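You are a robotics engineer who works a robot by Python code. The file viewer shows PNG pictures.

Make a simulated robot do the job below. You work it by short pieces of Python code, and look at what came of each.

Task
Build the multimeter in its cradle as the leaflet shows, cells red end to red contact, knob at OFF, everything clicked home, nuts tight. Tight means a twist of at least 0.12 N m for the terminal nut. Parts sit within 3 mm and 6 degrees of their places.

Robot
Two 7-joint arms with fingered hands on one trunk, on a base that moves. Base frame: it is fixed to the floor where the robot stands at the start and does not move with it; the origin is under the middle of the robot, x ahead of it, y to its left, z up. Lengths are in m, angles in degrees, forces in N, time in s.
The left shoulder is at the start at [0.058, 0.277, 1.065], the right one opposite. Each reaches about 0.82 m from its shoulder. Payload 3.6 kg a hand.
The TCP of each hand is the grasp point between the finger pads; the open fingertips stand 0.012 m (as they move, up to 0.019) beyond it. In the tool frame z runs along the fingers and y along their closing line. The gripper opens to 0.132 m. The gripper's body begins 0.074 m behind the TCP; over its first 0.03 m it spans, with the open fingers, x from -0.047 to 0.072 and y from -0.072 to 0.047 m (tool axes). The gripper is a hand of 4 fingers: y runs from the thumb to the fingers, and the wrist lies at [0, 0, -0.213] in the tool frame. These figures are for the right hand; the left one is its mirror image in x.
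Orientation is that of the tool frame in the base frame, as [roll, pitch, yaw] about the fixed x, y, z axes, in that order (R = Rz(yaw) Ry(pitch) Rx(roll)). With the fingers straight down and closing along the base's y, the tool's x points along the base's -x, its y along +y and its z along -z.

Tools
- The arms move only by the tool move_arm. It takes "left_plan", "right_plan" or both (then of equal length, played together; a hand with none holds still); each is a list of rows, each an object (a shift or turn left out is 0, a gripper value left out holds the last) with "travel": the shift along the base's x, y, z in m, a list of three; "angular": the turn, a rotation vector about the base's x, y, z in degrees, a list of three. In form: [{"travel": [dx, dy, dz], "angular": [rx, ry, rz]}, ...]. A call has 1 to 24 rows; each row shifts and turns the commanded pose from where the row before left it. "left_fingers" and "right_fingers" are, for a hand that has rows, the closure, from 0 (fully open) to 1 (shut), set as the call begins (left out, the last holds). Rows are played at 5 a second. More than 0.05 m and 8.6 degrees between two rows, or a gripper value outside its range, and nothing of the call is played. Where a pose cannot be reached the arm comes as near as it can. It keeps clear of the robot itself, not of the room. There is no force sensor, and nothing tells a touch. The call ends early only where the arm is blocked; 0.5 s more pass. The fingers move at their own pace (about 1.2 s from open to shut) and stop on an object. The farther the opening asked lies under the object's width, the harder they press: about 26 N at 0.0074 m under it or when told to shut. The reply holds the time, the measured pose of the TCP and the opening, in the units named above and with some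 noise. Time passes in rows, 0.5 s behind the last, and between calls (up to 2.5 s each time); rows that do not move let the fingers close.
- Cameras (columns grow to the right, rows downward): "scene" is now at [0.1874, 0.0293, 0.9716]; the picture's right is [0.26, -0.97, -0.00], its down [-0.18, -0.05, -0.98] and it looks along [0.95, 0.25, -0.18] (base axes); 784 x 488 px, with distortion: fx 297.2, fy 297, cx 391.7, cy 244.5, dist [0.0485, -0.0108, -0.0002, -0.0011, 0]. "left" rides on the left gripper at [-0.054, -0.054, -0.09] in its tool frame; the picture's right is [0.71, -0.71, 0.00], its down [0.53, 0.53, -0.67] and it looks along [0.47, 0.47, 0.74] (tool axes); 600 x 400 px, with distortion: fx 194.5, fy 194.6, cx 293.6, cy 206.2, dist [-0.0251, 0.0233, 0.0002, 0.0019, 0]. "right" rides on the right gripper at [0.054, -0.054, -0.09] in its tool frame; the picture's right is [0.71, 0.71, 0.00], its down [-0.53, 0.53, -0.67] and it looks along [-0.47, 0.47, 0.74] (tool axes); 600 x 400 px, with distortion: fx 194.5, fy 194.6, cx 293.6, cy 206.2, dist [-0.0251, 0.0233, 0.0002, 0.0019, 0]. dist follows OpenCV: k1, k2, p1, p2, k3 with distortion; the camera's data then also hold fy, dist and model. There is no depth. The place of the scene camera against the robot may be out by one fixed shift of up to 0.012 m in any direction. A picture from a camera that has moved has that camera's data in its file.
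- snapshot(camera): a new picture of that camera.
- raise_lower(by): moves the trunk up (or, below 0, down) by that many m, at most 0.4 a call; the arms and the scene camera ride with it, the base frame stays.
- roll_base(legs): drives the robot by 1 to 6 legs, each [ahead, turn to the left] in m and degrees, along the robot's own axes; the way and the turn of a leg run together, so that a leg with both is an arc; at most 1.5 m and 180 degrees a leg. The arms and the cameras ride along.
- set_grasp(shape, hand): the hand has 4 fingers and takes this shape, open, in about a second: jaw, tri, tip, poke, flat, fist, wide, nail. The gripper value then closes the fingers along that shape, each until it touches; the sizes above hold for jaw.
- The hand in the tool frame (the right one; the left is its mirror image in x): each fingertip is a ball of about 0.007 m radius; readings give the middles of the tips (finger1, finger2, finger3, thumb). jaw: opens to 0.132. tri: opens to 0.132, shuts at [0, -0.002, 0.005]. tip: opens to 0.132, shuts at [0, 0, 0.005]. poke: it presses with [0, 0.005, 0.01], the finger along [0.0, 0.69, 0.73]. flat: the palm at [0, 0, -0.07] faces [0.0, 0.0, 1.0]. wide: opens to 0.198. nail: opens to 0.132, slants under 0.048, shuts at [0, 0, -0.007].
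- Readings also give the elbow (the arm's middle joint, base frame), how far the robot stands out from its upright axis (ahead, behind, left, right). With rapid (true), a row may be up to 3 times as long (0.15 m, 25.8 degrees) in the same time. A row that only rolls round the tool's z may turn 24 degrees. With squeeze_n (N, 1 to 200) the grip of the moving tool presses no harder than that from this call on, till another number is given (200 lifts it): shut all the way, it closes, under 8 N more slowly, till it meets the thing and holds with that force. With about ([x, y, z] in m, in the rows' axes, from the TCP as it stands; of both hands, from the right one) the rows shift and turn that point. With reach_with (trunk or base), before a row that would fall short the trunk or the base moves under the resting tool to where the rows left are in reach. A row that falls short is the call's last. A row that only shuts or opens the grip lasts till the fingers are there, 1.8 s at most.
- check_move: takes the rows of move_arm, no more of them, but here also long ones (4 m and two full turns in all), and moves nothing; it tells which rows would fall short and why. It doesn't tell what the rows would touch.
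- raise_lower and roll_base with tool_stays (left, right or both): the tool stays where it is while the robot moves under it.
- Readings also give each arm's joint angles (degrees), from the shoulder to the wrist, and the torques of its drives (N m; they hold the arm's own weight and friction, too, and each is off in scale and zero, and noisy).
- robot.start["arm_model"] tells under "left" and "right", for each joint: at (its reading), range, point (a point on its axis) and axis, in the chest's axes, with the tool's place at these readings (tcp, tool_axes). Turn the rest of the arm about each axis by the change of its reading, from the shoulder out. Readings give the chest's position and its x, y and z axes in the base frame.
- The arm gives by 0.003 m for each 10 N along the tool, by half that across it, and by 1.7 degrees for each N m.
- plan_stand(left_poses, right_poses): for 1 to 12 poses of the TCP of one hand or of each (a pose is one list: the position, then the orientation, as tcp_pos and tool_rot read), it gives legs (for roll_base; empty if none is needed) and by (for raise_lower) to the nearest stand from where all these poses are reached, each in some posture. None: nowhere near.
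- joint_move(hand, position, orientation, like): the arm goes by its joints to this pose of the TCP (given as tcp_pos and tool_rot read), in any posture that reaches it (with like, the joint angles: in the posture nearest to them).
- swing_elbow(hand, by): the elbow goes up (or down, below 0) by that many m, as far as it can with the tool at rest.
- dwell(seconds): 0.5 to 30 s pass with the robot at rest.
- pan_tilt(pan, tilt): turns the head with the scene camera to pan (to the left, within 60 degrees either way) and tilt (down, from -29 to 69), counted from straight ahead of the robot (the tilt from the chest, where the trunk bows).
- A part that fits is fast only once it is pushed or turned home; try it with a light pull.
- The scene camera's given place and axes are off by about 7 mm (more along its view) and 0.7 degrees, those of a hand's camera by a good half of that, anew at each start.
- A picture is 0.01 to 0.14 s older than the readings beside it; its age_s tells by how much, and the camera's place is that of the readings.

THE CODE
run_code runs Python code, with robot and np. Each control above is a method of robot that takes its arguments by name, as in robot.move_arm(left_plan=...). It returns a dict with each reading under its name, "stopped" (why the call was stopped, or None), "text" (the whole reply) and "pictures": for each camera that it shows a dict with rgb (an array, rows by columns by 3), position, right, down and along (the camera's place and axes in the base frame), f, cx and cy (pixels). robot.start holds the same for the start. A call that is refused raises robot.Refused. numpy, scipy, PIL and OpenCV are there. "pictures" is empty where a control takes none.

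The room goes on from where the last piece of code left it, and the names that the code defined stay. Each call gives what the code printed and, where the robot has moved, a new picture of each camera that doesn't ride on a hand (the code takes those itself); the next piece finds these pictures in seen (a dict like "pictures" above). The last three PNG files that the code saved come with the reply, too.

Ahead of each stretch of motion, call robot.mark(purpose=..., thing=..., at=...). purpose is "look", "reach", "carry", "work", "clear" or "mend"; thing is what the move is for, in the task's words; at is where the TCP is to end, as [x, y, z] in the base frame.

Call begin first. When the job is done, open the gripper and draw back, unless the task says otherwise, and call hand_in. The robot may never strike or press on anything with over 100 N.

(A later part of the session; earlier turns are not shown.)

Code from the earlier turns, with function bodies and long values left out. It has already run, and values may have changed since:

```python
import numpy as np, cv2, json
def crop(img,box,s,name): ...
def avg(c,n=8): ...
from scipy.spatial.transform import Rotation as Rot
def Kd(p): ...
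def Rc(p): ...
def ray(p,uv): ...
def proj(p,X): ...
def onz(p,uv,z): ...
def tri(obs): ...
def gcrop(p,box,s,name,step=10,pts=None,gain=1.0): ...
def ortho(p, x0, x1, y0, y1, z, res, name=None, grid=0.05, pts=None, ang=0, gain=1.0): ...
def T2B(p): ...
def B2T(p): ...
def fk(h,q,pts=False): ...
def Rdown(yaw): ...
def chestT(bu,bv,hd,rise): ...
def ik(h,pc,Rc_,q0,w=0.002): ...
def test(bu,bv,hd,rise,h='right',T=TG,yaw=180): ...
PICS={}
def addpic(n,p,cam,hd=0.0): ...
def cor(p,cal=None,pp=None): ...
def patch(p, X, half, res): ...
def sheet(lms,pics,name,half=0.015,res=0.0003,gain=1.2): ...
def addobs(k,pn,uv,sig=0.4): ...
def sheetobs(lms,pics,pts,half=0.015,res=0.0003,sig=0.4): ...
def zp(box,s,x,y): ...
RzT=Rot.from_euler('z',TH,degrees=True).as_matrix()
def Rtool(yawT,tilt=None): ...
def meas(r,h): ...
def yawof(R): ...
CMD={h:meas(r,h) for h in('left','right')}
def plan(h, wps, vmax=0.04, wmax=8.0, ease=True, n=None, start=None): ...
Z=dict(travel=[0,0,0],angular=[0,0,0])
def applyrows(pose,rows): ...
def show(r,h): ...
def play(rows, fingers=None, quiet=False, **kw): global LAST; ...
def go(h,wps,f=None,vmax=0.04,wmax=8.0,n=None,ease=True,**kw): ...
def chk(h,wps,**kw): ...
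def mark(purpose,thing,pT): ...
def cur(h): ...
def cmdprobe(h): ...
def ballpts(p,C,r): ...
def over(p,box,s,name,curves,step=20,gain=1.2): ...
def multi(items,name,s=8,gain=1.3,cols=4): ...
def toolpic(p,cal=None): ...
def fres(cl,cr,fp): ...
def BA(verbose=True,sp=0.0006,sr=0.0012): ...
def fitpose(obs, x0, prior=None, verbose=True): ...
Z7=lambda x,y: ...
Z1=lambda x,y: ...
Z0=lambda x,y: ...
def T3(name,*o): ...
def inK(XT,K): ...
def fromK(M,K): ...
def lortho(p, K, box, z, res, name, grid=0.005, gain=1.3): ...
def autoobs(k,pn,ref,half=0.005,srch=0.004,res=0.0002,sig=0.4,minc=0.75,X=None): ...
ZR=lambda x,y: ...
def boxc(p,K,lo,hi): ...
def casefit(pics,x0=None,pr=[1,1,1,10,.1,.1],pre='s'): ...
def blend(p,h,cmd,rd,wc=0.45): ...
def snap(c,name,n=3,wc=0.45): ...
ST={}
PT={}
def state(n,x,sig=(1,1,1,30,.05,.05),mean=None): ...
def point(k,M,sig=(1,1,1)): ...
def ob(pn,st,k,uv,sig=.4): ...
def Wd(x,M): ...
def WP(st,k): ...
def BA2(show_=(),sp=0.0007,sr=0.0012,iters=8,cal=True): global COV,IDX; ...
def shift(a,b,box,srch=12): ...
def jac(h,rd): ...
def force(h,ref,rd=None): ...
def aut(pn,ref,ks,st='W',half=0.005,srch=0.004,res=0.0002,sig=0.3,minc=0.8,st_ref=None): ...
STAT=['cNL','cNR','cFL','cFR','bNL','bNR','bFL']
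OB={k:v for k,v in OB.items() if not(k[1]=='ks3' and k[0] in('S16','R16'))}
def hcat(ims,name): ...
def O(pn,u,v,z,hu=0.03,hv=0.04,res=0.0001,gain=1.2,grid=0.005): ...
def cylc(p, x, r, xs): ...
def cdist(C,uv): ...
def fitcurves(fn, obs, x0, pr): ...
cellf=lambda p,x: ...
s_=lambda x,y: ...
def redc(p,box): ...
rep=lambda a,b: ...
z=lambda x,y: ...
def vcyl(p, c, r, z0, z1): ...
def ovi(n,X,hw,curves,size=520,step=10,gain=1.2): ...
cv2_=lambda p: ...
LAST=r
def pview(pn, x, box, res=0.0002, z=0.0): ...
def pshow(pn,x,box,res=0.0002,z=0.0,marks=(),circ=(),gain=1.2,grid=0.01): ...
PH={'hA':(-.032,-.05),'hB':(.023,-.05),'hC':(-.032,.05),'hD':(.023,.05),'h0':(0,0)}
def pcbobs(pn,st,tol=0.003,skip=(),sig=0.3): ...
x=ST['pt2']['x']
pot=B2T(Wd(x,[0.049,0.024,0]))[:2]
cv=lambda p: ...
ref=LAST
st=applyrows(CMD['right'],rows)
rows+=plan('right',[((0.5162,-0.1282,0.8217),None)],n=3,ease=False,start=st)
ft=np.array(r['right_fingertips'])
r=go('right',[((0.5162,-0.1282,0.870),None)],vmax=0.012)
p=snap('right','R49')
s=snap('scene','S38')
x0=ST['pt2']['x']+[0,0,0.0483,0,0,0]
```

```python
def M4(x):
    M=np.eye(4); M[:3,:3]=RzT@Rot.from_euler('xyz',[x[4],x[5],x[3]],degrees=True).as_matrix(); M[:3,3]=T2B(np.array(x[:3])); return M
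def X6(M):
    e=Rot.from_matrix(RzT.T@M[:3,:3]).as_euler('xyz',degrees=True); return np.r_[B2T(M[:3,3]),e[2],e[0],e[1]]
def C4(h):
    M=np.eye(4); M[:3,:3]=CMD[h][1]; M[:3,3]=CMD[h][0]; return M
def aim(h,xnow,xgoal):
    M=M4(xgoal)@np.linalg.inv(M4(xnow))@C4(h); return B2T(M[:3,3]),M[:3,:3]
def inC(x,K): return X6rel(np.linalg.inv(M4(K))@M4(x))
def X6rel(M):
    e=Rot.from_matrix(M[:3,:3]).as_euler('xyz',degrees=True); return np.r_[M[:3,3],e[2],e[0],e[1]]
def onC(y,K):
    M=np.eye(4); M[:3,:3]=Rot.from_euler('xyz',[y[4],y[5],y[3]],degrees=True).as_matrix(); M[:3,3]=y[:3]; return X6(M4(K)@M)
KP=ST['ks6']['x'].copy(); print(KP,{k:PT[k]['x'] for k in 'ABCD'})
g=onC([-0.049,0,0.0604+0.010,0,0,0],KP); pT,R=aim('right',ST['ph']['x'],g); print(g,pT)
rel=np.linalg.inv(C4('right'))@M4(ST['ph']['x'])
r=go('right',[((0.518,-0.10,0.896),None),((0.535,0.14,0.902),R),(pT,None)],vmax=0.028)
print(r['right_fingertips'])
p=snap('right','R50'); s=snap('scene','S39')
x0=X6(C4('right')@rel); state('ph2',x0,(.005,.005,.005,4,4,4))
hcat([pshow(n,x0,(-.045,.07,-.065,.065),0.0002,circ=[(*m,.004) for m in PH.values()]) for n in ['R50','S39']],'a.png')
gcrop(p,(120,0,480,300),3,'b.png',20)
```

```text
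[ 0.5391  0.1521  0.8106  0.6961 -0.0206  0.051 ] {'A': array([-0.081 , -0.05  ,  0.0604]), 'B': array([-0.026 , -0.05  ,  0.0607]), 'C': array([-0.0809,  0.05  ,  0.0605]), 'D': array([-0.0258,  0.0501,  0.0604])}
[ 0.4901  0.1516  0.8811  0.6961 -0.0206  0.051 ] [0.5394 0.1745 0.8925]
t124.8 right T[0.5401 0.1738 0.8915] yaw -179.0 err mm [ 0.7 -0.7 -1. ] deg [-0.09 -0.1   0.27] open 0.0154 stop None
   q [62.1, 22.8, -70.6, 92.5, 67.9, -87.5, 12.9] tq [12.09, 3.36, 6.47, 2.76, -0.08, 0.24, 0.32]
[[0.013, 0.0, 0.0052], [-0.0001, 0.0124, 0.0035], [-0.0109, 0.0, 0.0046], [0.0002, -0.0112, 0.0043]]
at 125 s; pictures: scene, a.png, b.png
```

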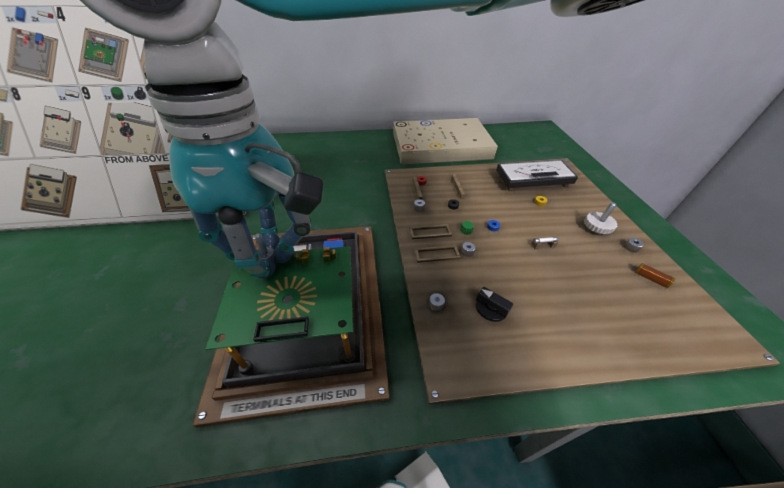

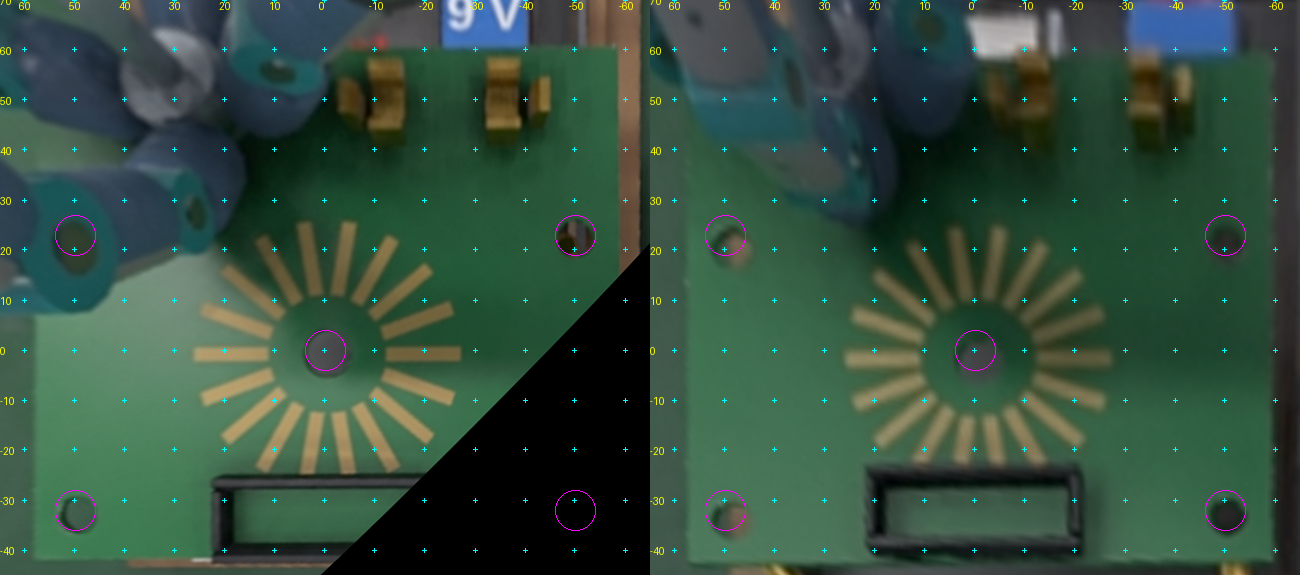

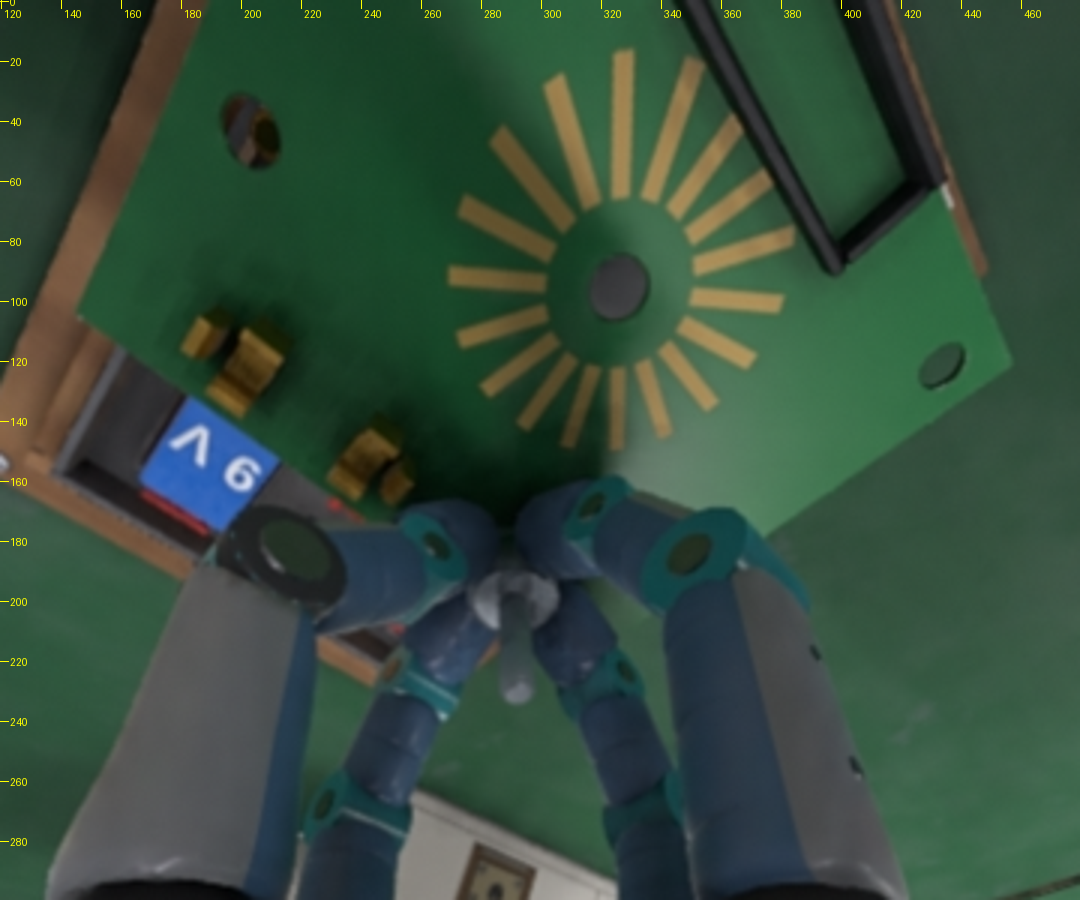

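```python
print(aut('S39','S18',STAT))
for n in ['R50','S39']: print(n,pcbobs(n,'ph2'))
x0=ST['ph2']['x']
ims=[]
for n,k,hw in [('S39','hA',9),('S39','hB',9),('S39','hC',9),('S39','hD',9),('R50','hB',20),('R50','hC',16)]:
    X=B2T(Wd(x0,PT[k]['x'])); t=np.linspace(0,2*np.pi,33); ring=PT[k]['x']+np.c_[.004*np.cos(t),.004*np.sin(t),0*t]
    P=B2T(Wd(KP,PT[k[1]]['x']))
    ims.append(ovi(n,X,hw,lambda p:[proj(p,Wd(x0,ring)),vcyl(p,P,.0027,P[2]-.01,P[2])[1]],size=380,step=5,gain=1.6))
hcat(ims[:4],'a.png'); hcat(ims[4:],'b.png')
over(cor('S39'),(195,235,375,400),5.5,'c.png',sum([vcyl(cor('S39'),B2T(Wd(KP,PT[k]['x'])),.0027,.82,.871) for k in 'AC'],[]),10,1.4)
```

```text
{'cNL': [-0.1, -0.0], 'cNR': [-0.1, -0.2], 'cFR': [-0.1, -0.2], 'bNL': [-0.2, -0.2], 'bNR': [-0.2, -0.2], 'bFL': [-0.1, -0.1]}
R50 {'sp14': [-0.8, -0.3], 'sp13': [-0.6, -0.3], 'hB': [-0.6, -0.0], 'sp15': [-0.8, -0.4], 'sp12': [-0.6, -0.3], 'sp11': [-0.6, -0.2], 'sp10': [-0.6, -0.3], 'h0': [-0.6, -0.5], 'sp0': [-0.7, -0.4], 'sp9': [-0.6, -0.3], 'sp1': [-0.7, -0.5], 'sp8': [-0.5, -0.3], 'sp2': [-0.6, -0.5], 'sp7': [-0.5, -0.3], 'sp3': [-0.6, -0.5], 'sp6': [-0.8, -0.5]}
S39 {'sp15': [-2.0, -0.7], 'h0': [-2.2, -0.7]}
at 125 s; pictures: a.png, b.png, c.png
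```

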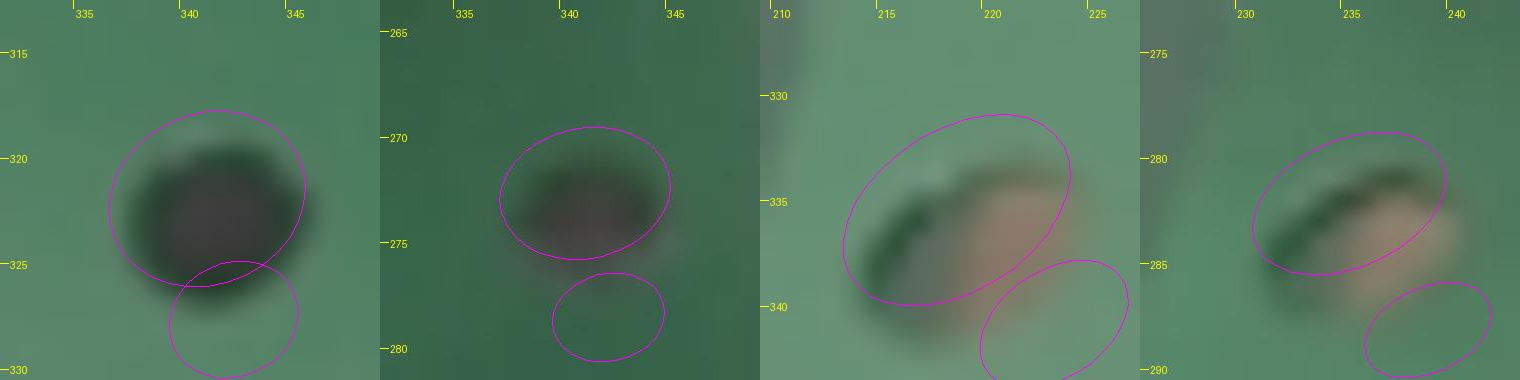

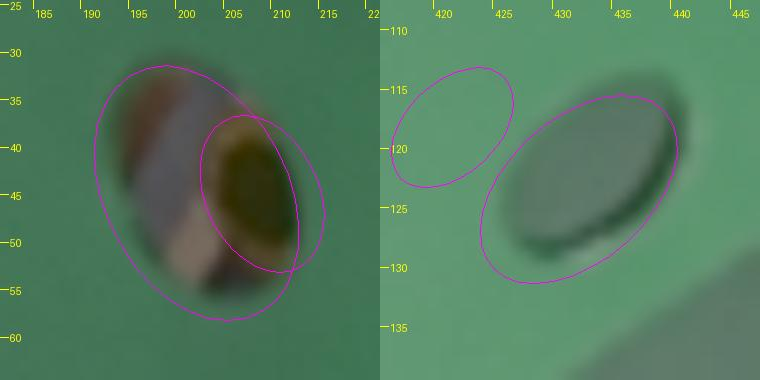

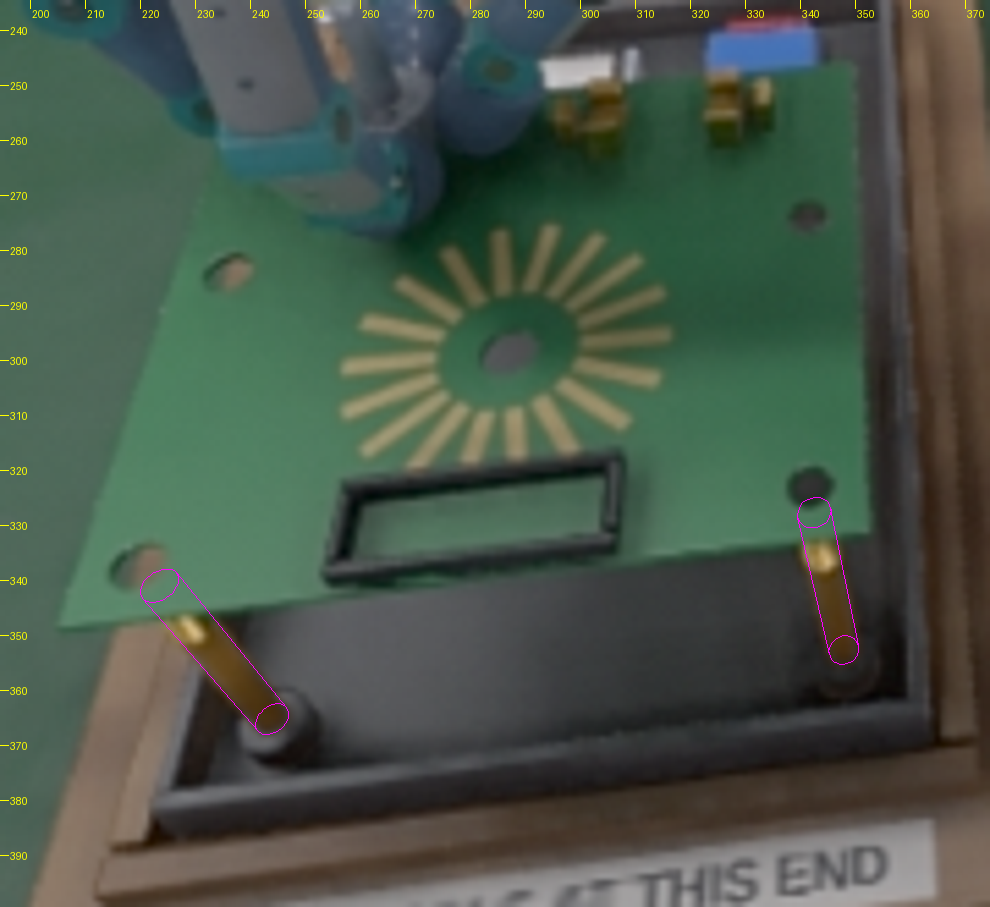

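```python
for k,uv in dict(hA=(341.8,323.2),hB=(341.5,273.8),hC=(219.5,337.2),hD=(235.9,283.8),h0=(287.2,298.6)).items(): ob('S39','ph2',k,uv,.3)
OB.pop(('S39','ph2','sp15'),None)
ob('R50','ph2','hB',(202.6,43.4),.4); ob('R50','ph2','hC',(433.8,121.6),.4); ob('R50','ks6','B',(207.8,44.0),.5)
print(aut('R50','R45',STAT,minc=0.7))
BA2(['ph2','R50','S39','ks6'])
KP=ST['ks6']['x'].copy(); x=ST['ph2']['x']; print(inC(x,KP))
for k in 'ABCD': print(k,((np.linalg.inv(M4(KP))@np.r_[Wd(x,PT['h'+k]['x']),1])[:3]-PT[k]['x']).round(4))
```

```text
{'bFL': [1.7, -1.6]}
state ph2 [0.4894 0.1515 0.88  ] [0.99 0.03 0.3 ] +- [0.3 0.2 0.5] [0.1  0.24 0.37]
R50 ph2 {'sp14': [-0.0, 0.1], 'sp13': [0.0, -0.1], 'hB': [0.1, 0.3], 'sp15': [-0.0, 0.0], 'sp12': [-0.0, -0.0], 'sp11': [-0.1, -0.0], 'sp10': [-0.1, -0.0], 'h0': [0.3, 0.1], 'sp0': [-0.0, -0.1], 'sp9': [-0.0, 0.0], 'sp1': [0.0, -0.0], 'sp8': [0.0, -0.0], 'sp2': [0.1, 0.0], 'sp7': [0.0, -0.3], 'sp3': [0.1, 0.0], 'sp6': [-0.1, 0.1], 'hC': [-0.4, 0.2]}
R50 ks6 {'B': [-0.0, 0.1]}
R50 W {'bFL': [0.1, 0.1]}
   pp [0.02 0.03 0.07] [ 0.   0.2 -0.8]
S39 W rms 0.11
S39 ph2 {'h0': [-0.1, -0.3], 'hA': [0.1, -0.1], 'hB': [-0.0, 0.1], 'hC': [-0.1, 0.0], 'hD': [-0.2, 0.0]}
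   pp [ 0.   -0.    0.01] [0.2 0.2 0. ]
state ks6 [0.539  0.1521 0.8107] [ 0.67 -0.02  0.05] +- [0.3 0.3 0.4] [0.18 0.05 0.05]
[-0.0496  0.      0.0692  0.3153  0.0517  0.2513]
A [-0.0004 -0.0001  0.0089]
B [-0.0004  0.0002  0.0084]
C [-0.0011 -0.0003  0.0089]
D [-0.0011  0.      0.0088]
at 125 s; pictures: none, as the robot has not moved
```

```python
ref=LAST
rel=np.linalg.inv(C4('right'))@M4(ST['ph2']['x'])
p1,R=aim('right',ST['ph2']['x'],onC([-0.049,0,0.0655,0,0,0],KP)); p2,_=aim('right',ST['ph2']['x'],onC([-0.049,0,0.0555,0,0,0],KP))
mark('carry','circuit board',p2-[0,0,0.044])
r=go('right',[(p1,R),(p2,None)],vmax=0.003); force('right',ref)
print(r['right_fingertips'])
p=snap('right','R51'); s=snap('scene','S40')
x0=X6(C4('right')@rel); state('ph3',x0,(.005,.005,.005,4,4,4))
hcat([pshow(n,x0,(-.045,.07,-.065,.065),0.0002,circ=[(*m,.004) for m in PH.values()]) for n in ['R51','S40']],'a.png')
gcrop(s,(195,235,375,400),5.5,'b.png',10,gain=1.3)
```

```text
t126.7 right T[0.5402 0.1755 0.8785] yaw -179.6 err mm [ 0.   1.3 -0.5] deg [-0.04 -0.25 -0.02] open 0.0154 stop None
   q [61.2, 22.2, -71.6, 91.3, 66.3, -86.4, 13.1] tq [11.98, 2.73, 6.52, 2.79, -0.02, 0.19, 0.26]
   force by hand N [-0.4  0.1  0.1] Nm [-0.05 -0.02  0.06]
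[[0.0129, -0.0005, 0.0045], [-0.0001, 0.0124, 0.0035], [-0.0109, 0.0, 0.0046], [0.0002, -0.0112, 0.0043]]
at 127 s; pictures: scene, a.png, b.png
```

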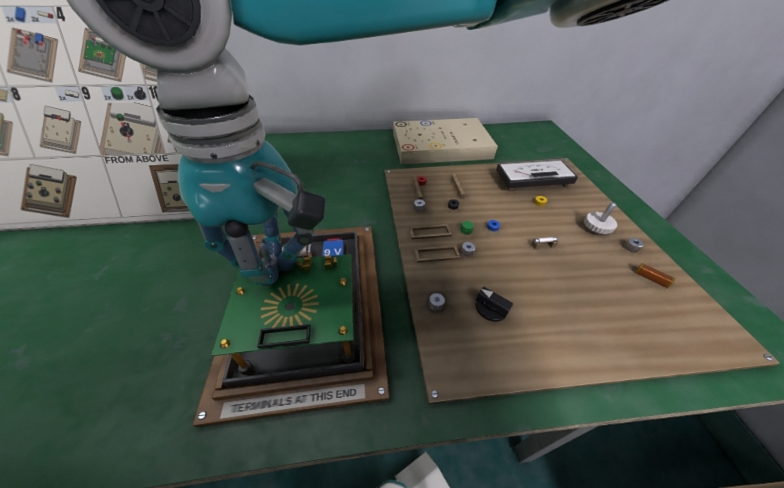

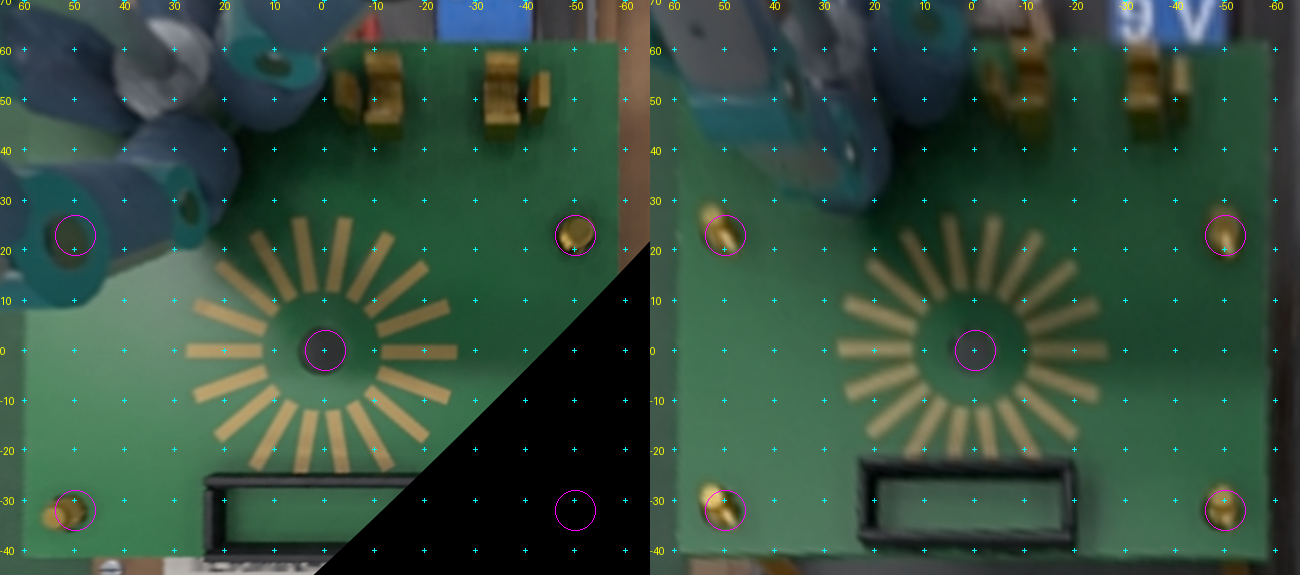

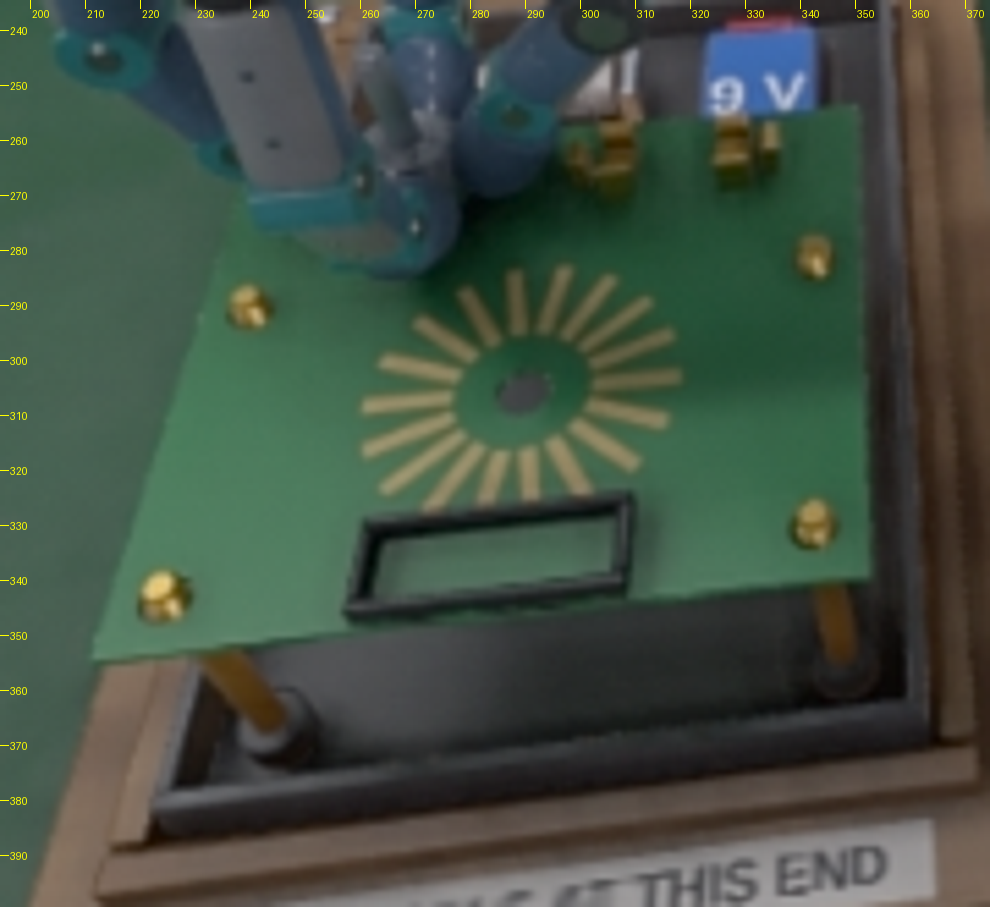

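```python
ref=LAST
c=cur('right')
r=go('right',[(c+[-0.0002,-0.0005,-0.044],None)],vmax=0.006); force('right',ref)
print(r['right_fingertips'])
p=snap('right','R52'); s=snap('scene','S41')
x0=X6(C4('right')@rel); state('ph4',x0,(.005,.005,.005,4,4,4))
print(aut('S41','S18',STAT))
hcat([pshow(n,x0,(-.045,.07,-.065,.065),0.0002,circ=[(*m,.004) for m in PH.values()]) for n in ['R52','S41']],'a.png')
gcrop(s,(195,235,375,400),5.5,'b.png',10,gain=1.3)
for n in ['R52','S41']: print(n,pcbobs(n,'ph4'))
```

```text
t129.2 right T[0.541  0.1737 0.8358] yaw -179.6 err mm [ 1.  -0.1  0.8] deg [-0.04 -0.25 -0.02] open 0.0154 stop None
   q [58.0, 20.3, -74.1, 86.3, 63.0, -82.0, 10.5] tq [11.54, 2.67, 6.15, 3.03, 0.04, 0.08, 0.25]
   force by hand N [-0.6 -0.6 -0.4] Nm [ 0.01 -0.06  0.01]
[[0.0129, -0.0005, 0.0045], [-0.0001, 0.0124, 0.0035], [-0.0109, 0.0, 0.0046], [0.0002, -0.0112, 0.0043]]
{'cNL': [-0.1, 0.1], 'cNR': [-0.1, 0.0], 'cFR': [0.1, -0.1], 'bNL': [-0.1, 0.0], 'bNR': [-0.1, -0.1], 'bFL': [-0.1, 0.1]}
R52 {'sp14': [0.7, 0.6], 'sp13': [0.7, 0.5], 'sp15': [0.8, 0.8], 'sp12': [0.5, 0.3], 'sp11': [0.4, 0.3], 'sp10': [0.3, 0.2], 'h0': [0.4, 0.4], 'sp0': [0.4, 1.1], 'sp9': [0.1, 0.3], 'sp1': [0.2, 1.0], 'sp8': [0.0, 0.3], 'sp2': [0.1, 1.0], 'sp7': [-0.0, 0.5], 'hC': [-0.2, 1.8]}
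S41 {}
at 129 s; pictures: scene, a.png, b.png
```

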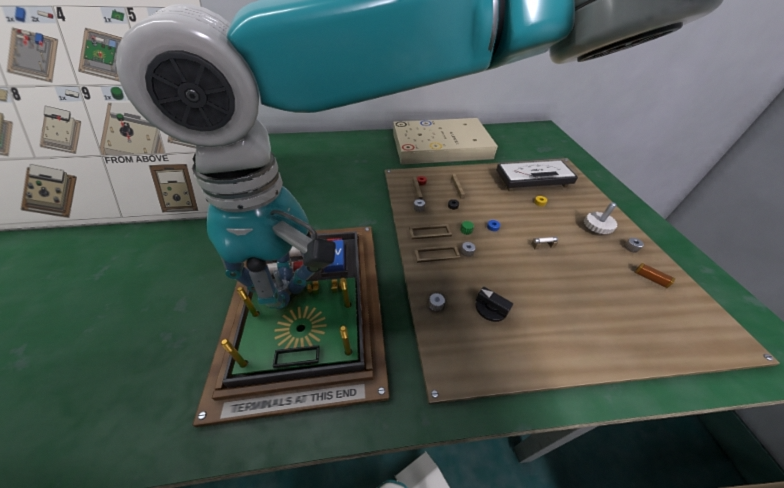

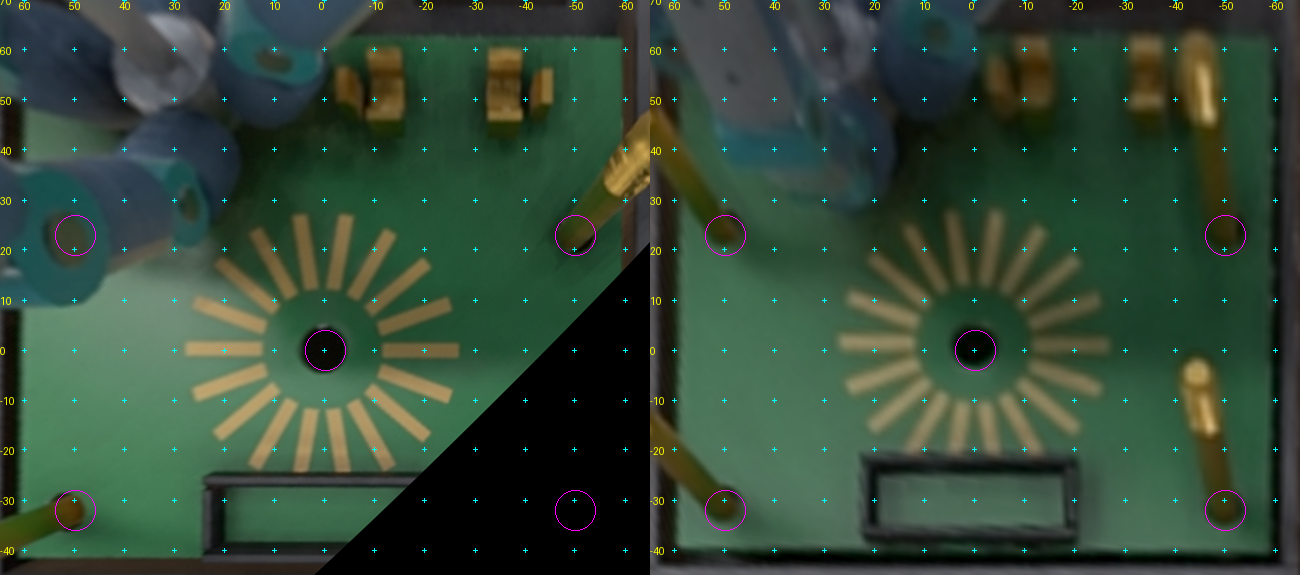

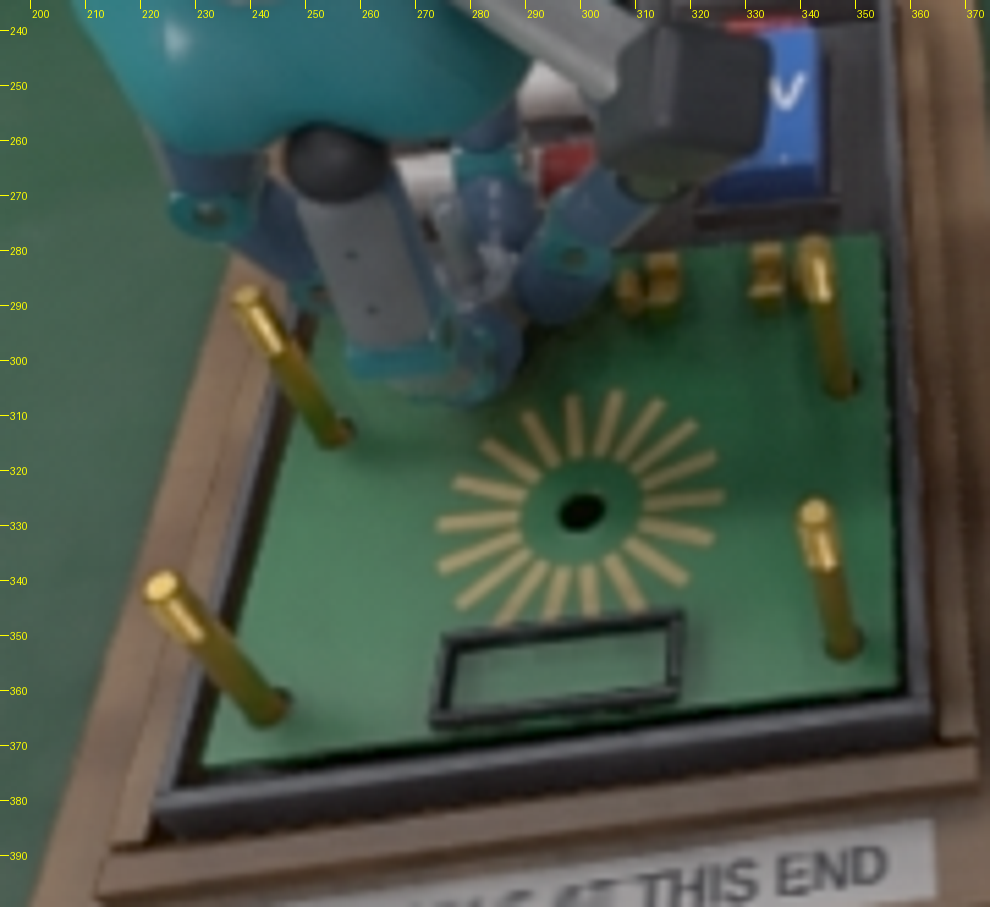

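```python
ob('S41','ph4','h0',(300.2,327.6),.3); BA2(['ph4']); print(inC(ST['ph4']['x'],KP))
ref=LAST
c=cur('right')
r=go('right',[(c+[-0.0003,-0.0002,-0.004],None)],n=2,ease=False); force('right',ref)
print(r['right_fingertips'])
p=snap('right','R53',wc=0.2); s=snap('scene','S42')
state('ph5',ST['ph4']['x']-[0,0,0.002,0,0,0],(.005,.005,.005,4,4,4)); x0=ST['ph5']['x']
print(aut('S42','S18',STAT))
hcat([pshow(n,x0,(-.045,.07,-.065,.065),0.0002,circ=[(*m,.004) for m in PH.values()]) for n in ['R53','S42']],'a.png')
gcrop(s,(195,235,375,400),5.5,'b.png',10,gain=1.3)
for n in ['R53','S42']: print(n,pcbobs(n,'ph5'))
```

```text
state ph4 [0.49  0.151 0.824] [ 0.32  0.8  -0.66] +- [0.4 0.3 0.7] [0.15 0.77 0.88]
[-0.049  -0.0005  0.0132 -0.3471  0.8253 -0.7132]
t130.1 right T[0.5403 0.1756 0.8328] yaw -179.6 err mm [0.6 2.1 1.8] deg [-0.04 -0.15 -0.02] open 0.0157 stop None
   q [57.8, 20.1, -74.2, 85.9, 62.9, -81.8, 10.4] tq [10.25, 2.29, 5.23, 2.57, 0.12, 0.11, 0.23]
   force by hand N [-0.5  0.3 -3.5] Nm [-0.03  0.02  0.02]
[[0.0122, -0.001, 0.005], [-0.0001, 0.0124, 0.0035], [-0.0121, 0.0002, 0.0044], [0.0002, -0.0112, 0.0043]]
{'cNL': [-0.1, 0.1], 'cNR': [-0.1, 0.0], 'cFR': [-0.1, 0.0], 'bNL': [-0.1, 0.2], 'bNR': [-0.1, -0.2], 'bFL': [0.6, 0.1]}
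R53 {'sp14': [0.2, 1.1], 'sp13': [0.2, 1.1], 'sp15': [0.2, 1.1], 'sp12': [0.2, 1.1], 'sp16': [0.1, 1.2], 'sp11': [0.2, 1.0], 'sp17': [0.4, 2.0], 'sp10': [0.2, 1.1], 'h0': [0.1, 1.2], 'sp9': [0.2, 1.1], 'sp8': [0.1, 1.0], 'sp2': [-0.1, 1.6], 'sp7': [-0.1, 1.2], 'hC': [-0.4, 2.1]}
S42 {}
at 130 s; pictures: scene, a.png, b.png
```

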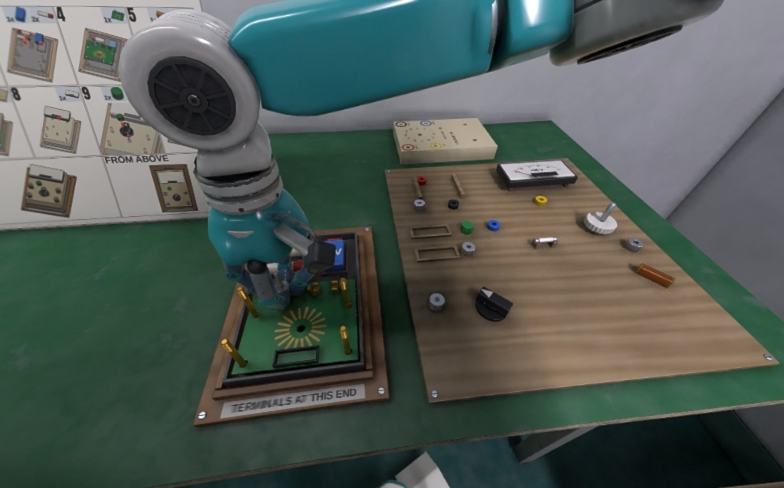

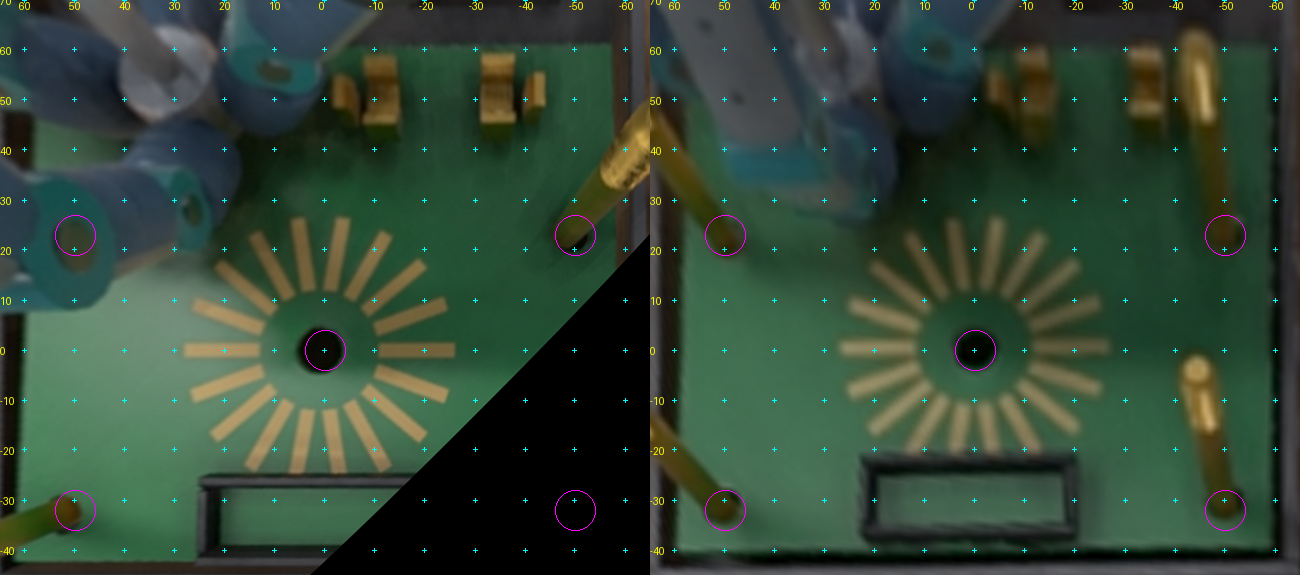

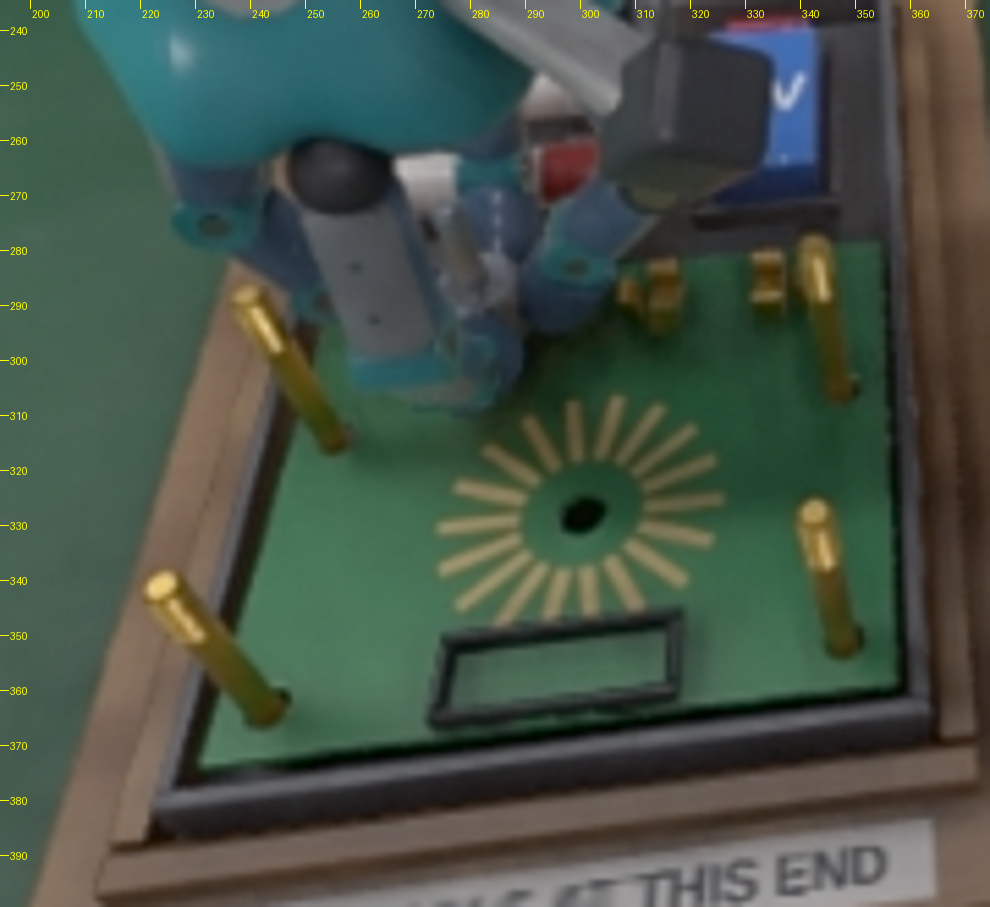

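```python
ob('S42','ph5','h0',(300.4,328.2),.3); BA2(['ph5']); print(inC(ST['ph5']['x'],KP))
c=cur('right'); pc=B2T(Wd(KP,[-0.0535,0,0]))
mark('work','circuit board',(pc[0],pc[1],0.828))
r=play({'right':[Z]},{'right':0.845}); print(r['right_fingertips'])
if r['right_opening']>0.0185:
    r=go('right',[(c+[0,0.0005,0.022],None),(c+[-0.002,-0.002,0.046],Rtool(180.7)),((0.508,0.156,0.879),None),((pc[0],pc[1],0.868),None)],vmax=0.014)
    print(r['right_fingertips'])
p=snap('right','R54'); s=snap('scene','S43')
gcrop(p,(120,0,480,300),3,'a.png',20,gain=1.3); gcrop(s,(195,200,375,400),4.5,'b.png',10,gain=1.3)
```

```text
state ph5 [0.49   0.1512 0.8227] [0.32 0.8  0.57] +- [0.5 0.4 0.8] [0.15 0.72 0.77]
[-0.049  -0.0003  0.012  -0.3525  0.8186  0.5172]
t131.2 right T[0.5393 0.1753 0.8308] yaw -179.6 err mm [-0.3  1.8 -0.2] deg [-0.14 -0.15 -0.01] open 0.0194 stop None
   q [57.7, 20.0, -74.2, 85.7, 62.8, -81.7, 10.2] tq [10.75, 2.08, 5.42, 2.64, -0.03, 0.23, 0.26]
[[0.0144, -0.0001, 0.0035], [0.0, 0.0155, 0.0054], [-0.0151, -0.0002, 0.0054], [-0.0004, -0.0132, 0.0038]]
t133.6 right T[0.4857 0.1528 0.8667] yaw -179.1 err mm [ 0.2  1.4 -1.3] deg [ 0.  -0.2  0.2] open 0.0201 stop None
   q [58.5, 22.2, -76.3, 103.0, 60.0, -88.6, 24.6] tq [10.45, 2.82, 6.12, 3.37, -0.12, 0.24, 0.25]
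[[0.0169, -0.0004, 0.0045], [0.0, 0.0155, 0.0054], [-0.016, -0.0002, 0.0045], [-0.0004, -0.0168, 0.0043]]
at 134 s; pictures: scene, a.png, b.png
```

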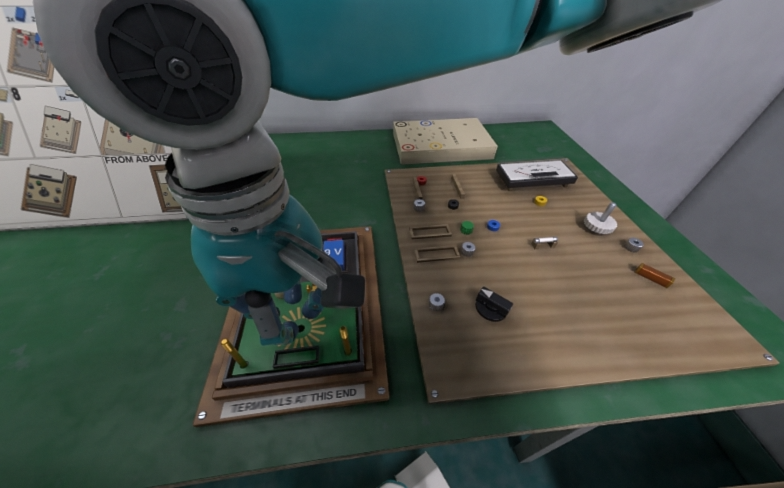

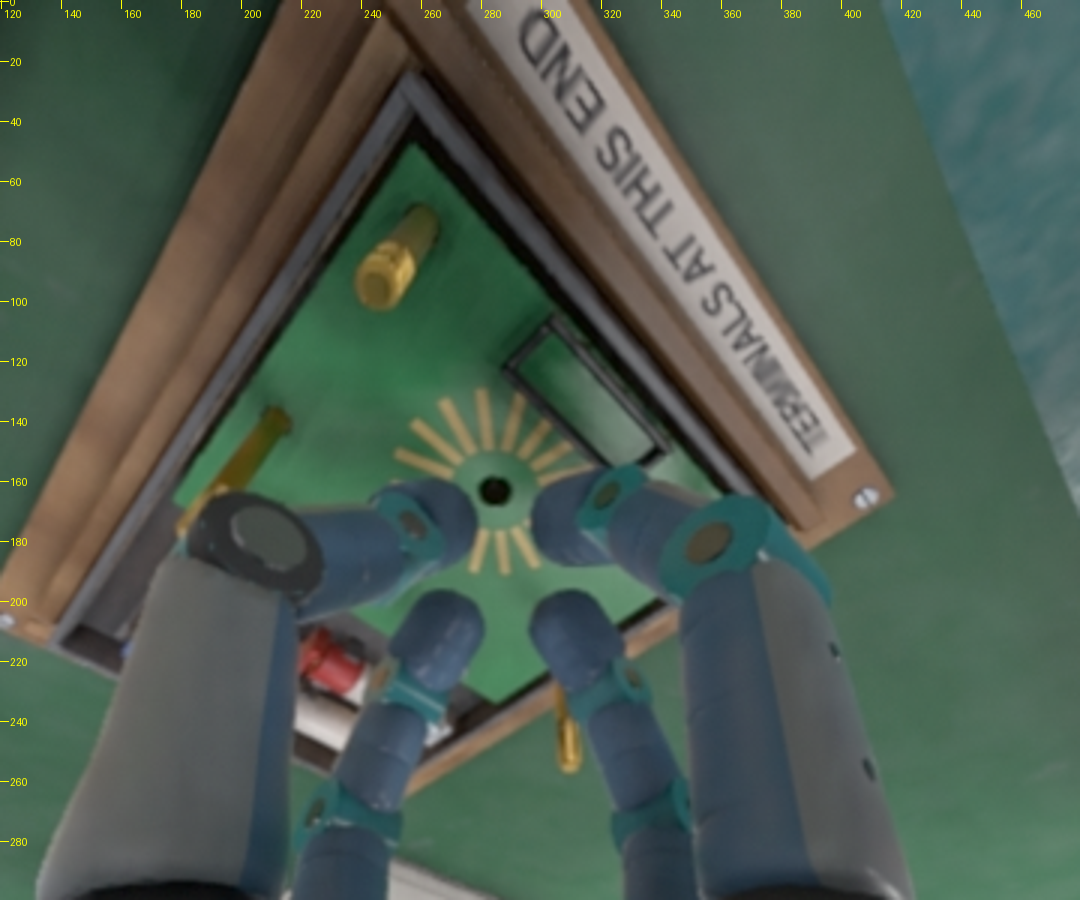

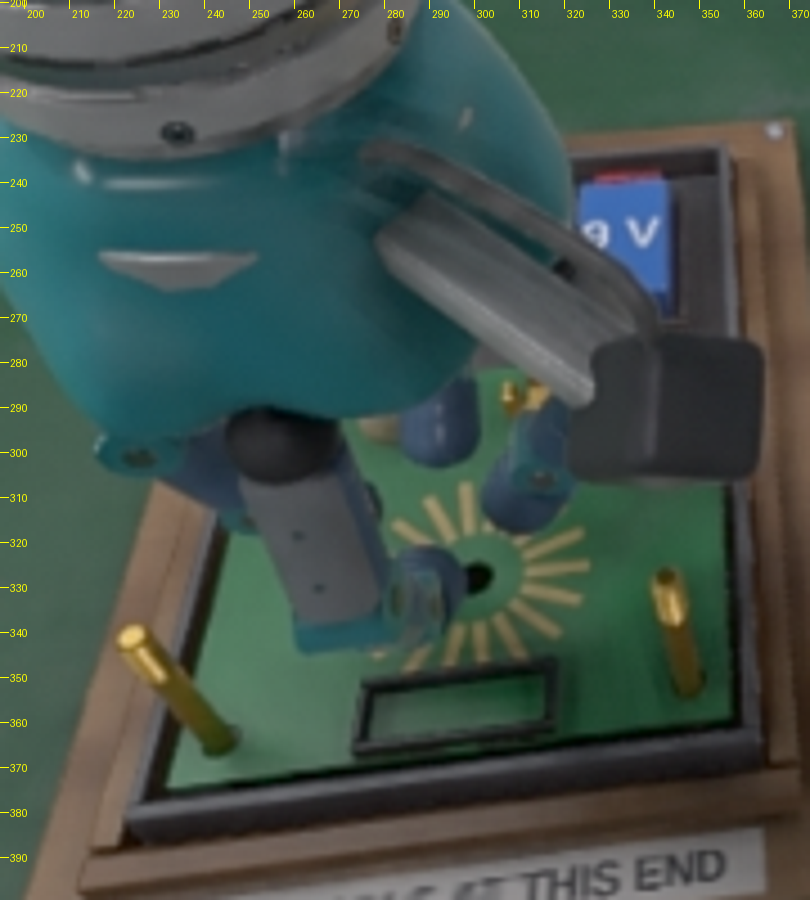

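```python
ref=LAST
rows=plan('right',[((pc[0]+0.001,pc[1]-0.001,0.837),None)],vmax=0.012); st=applyrows(CMD['right'],rows)
rows+=plan('right',[((pc[0]+0.001,pc[1]-0.002,0.8245),None)],n=4,ease=False,start=st)
r=play({'right':rows},{'right':0.93}); force('right',ref); print(r['right_fingertips'])
p=snap('right','R55',wc=0); s=snap('scene','S44')
gcrop(p,(120,0,480,300),3,'a.png',20,gain=1.3)
hcat([gcrop(PICS[n],(215,320,375,400),4.5,'tmp.jpg',10,gain=1.3) for n in ['S43','S44']],'b.png')
print(shift(PICS['S43'],PICS['S44'],(270,352,320,368)),shift(PICS['S43'],PICS['S44'],(225,395,370,415)))
```

```text
t135.9 right T[0.4867 0.1517 0.8338] yaw -179.0 err mm [0.2 2.3 9.3] deg [ 0.21 -0.4   0.3 ] open 0.0105 stop None
   q [55.9, 21.0, -78.5, 98.8, 56.8, -85.0, 22.4] tq [4.26, 1.82, 0.7, 0.59, -0.17, 0.94, 0.29]
   force by hand N [ -1.8   3.6 -22.3] Nm [-0.05 -0.14 -0.03]
[[0.0103, -0.0001, 0.0035], [0.0007, 0.01, 0.0038], [-0.0096, -0.0001, 0.0041], [0.0008, -0.01, 0.0044]]
(array([-1.04, -0.22]), 0.77) (array([-0.01, -0.69]), 0.98)
at 136 s; pictures: scene, a.png, b.png
```

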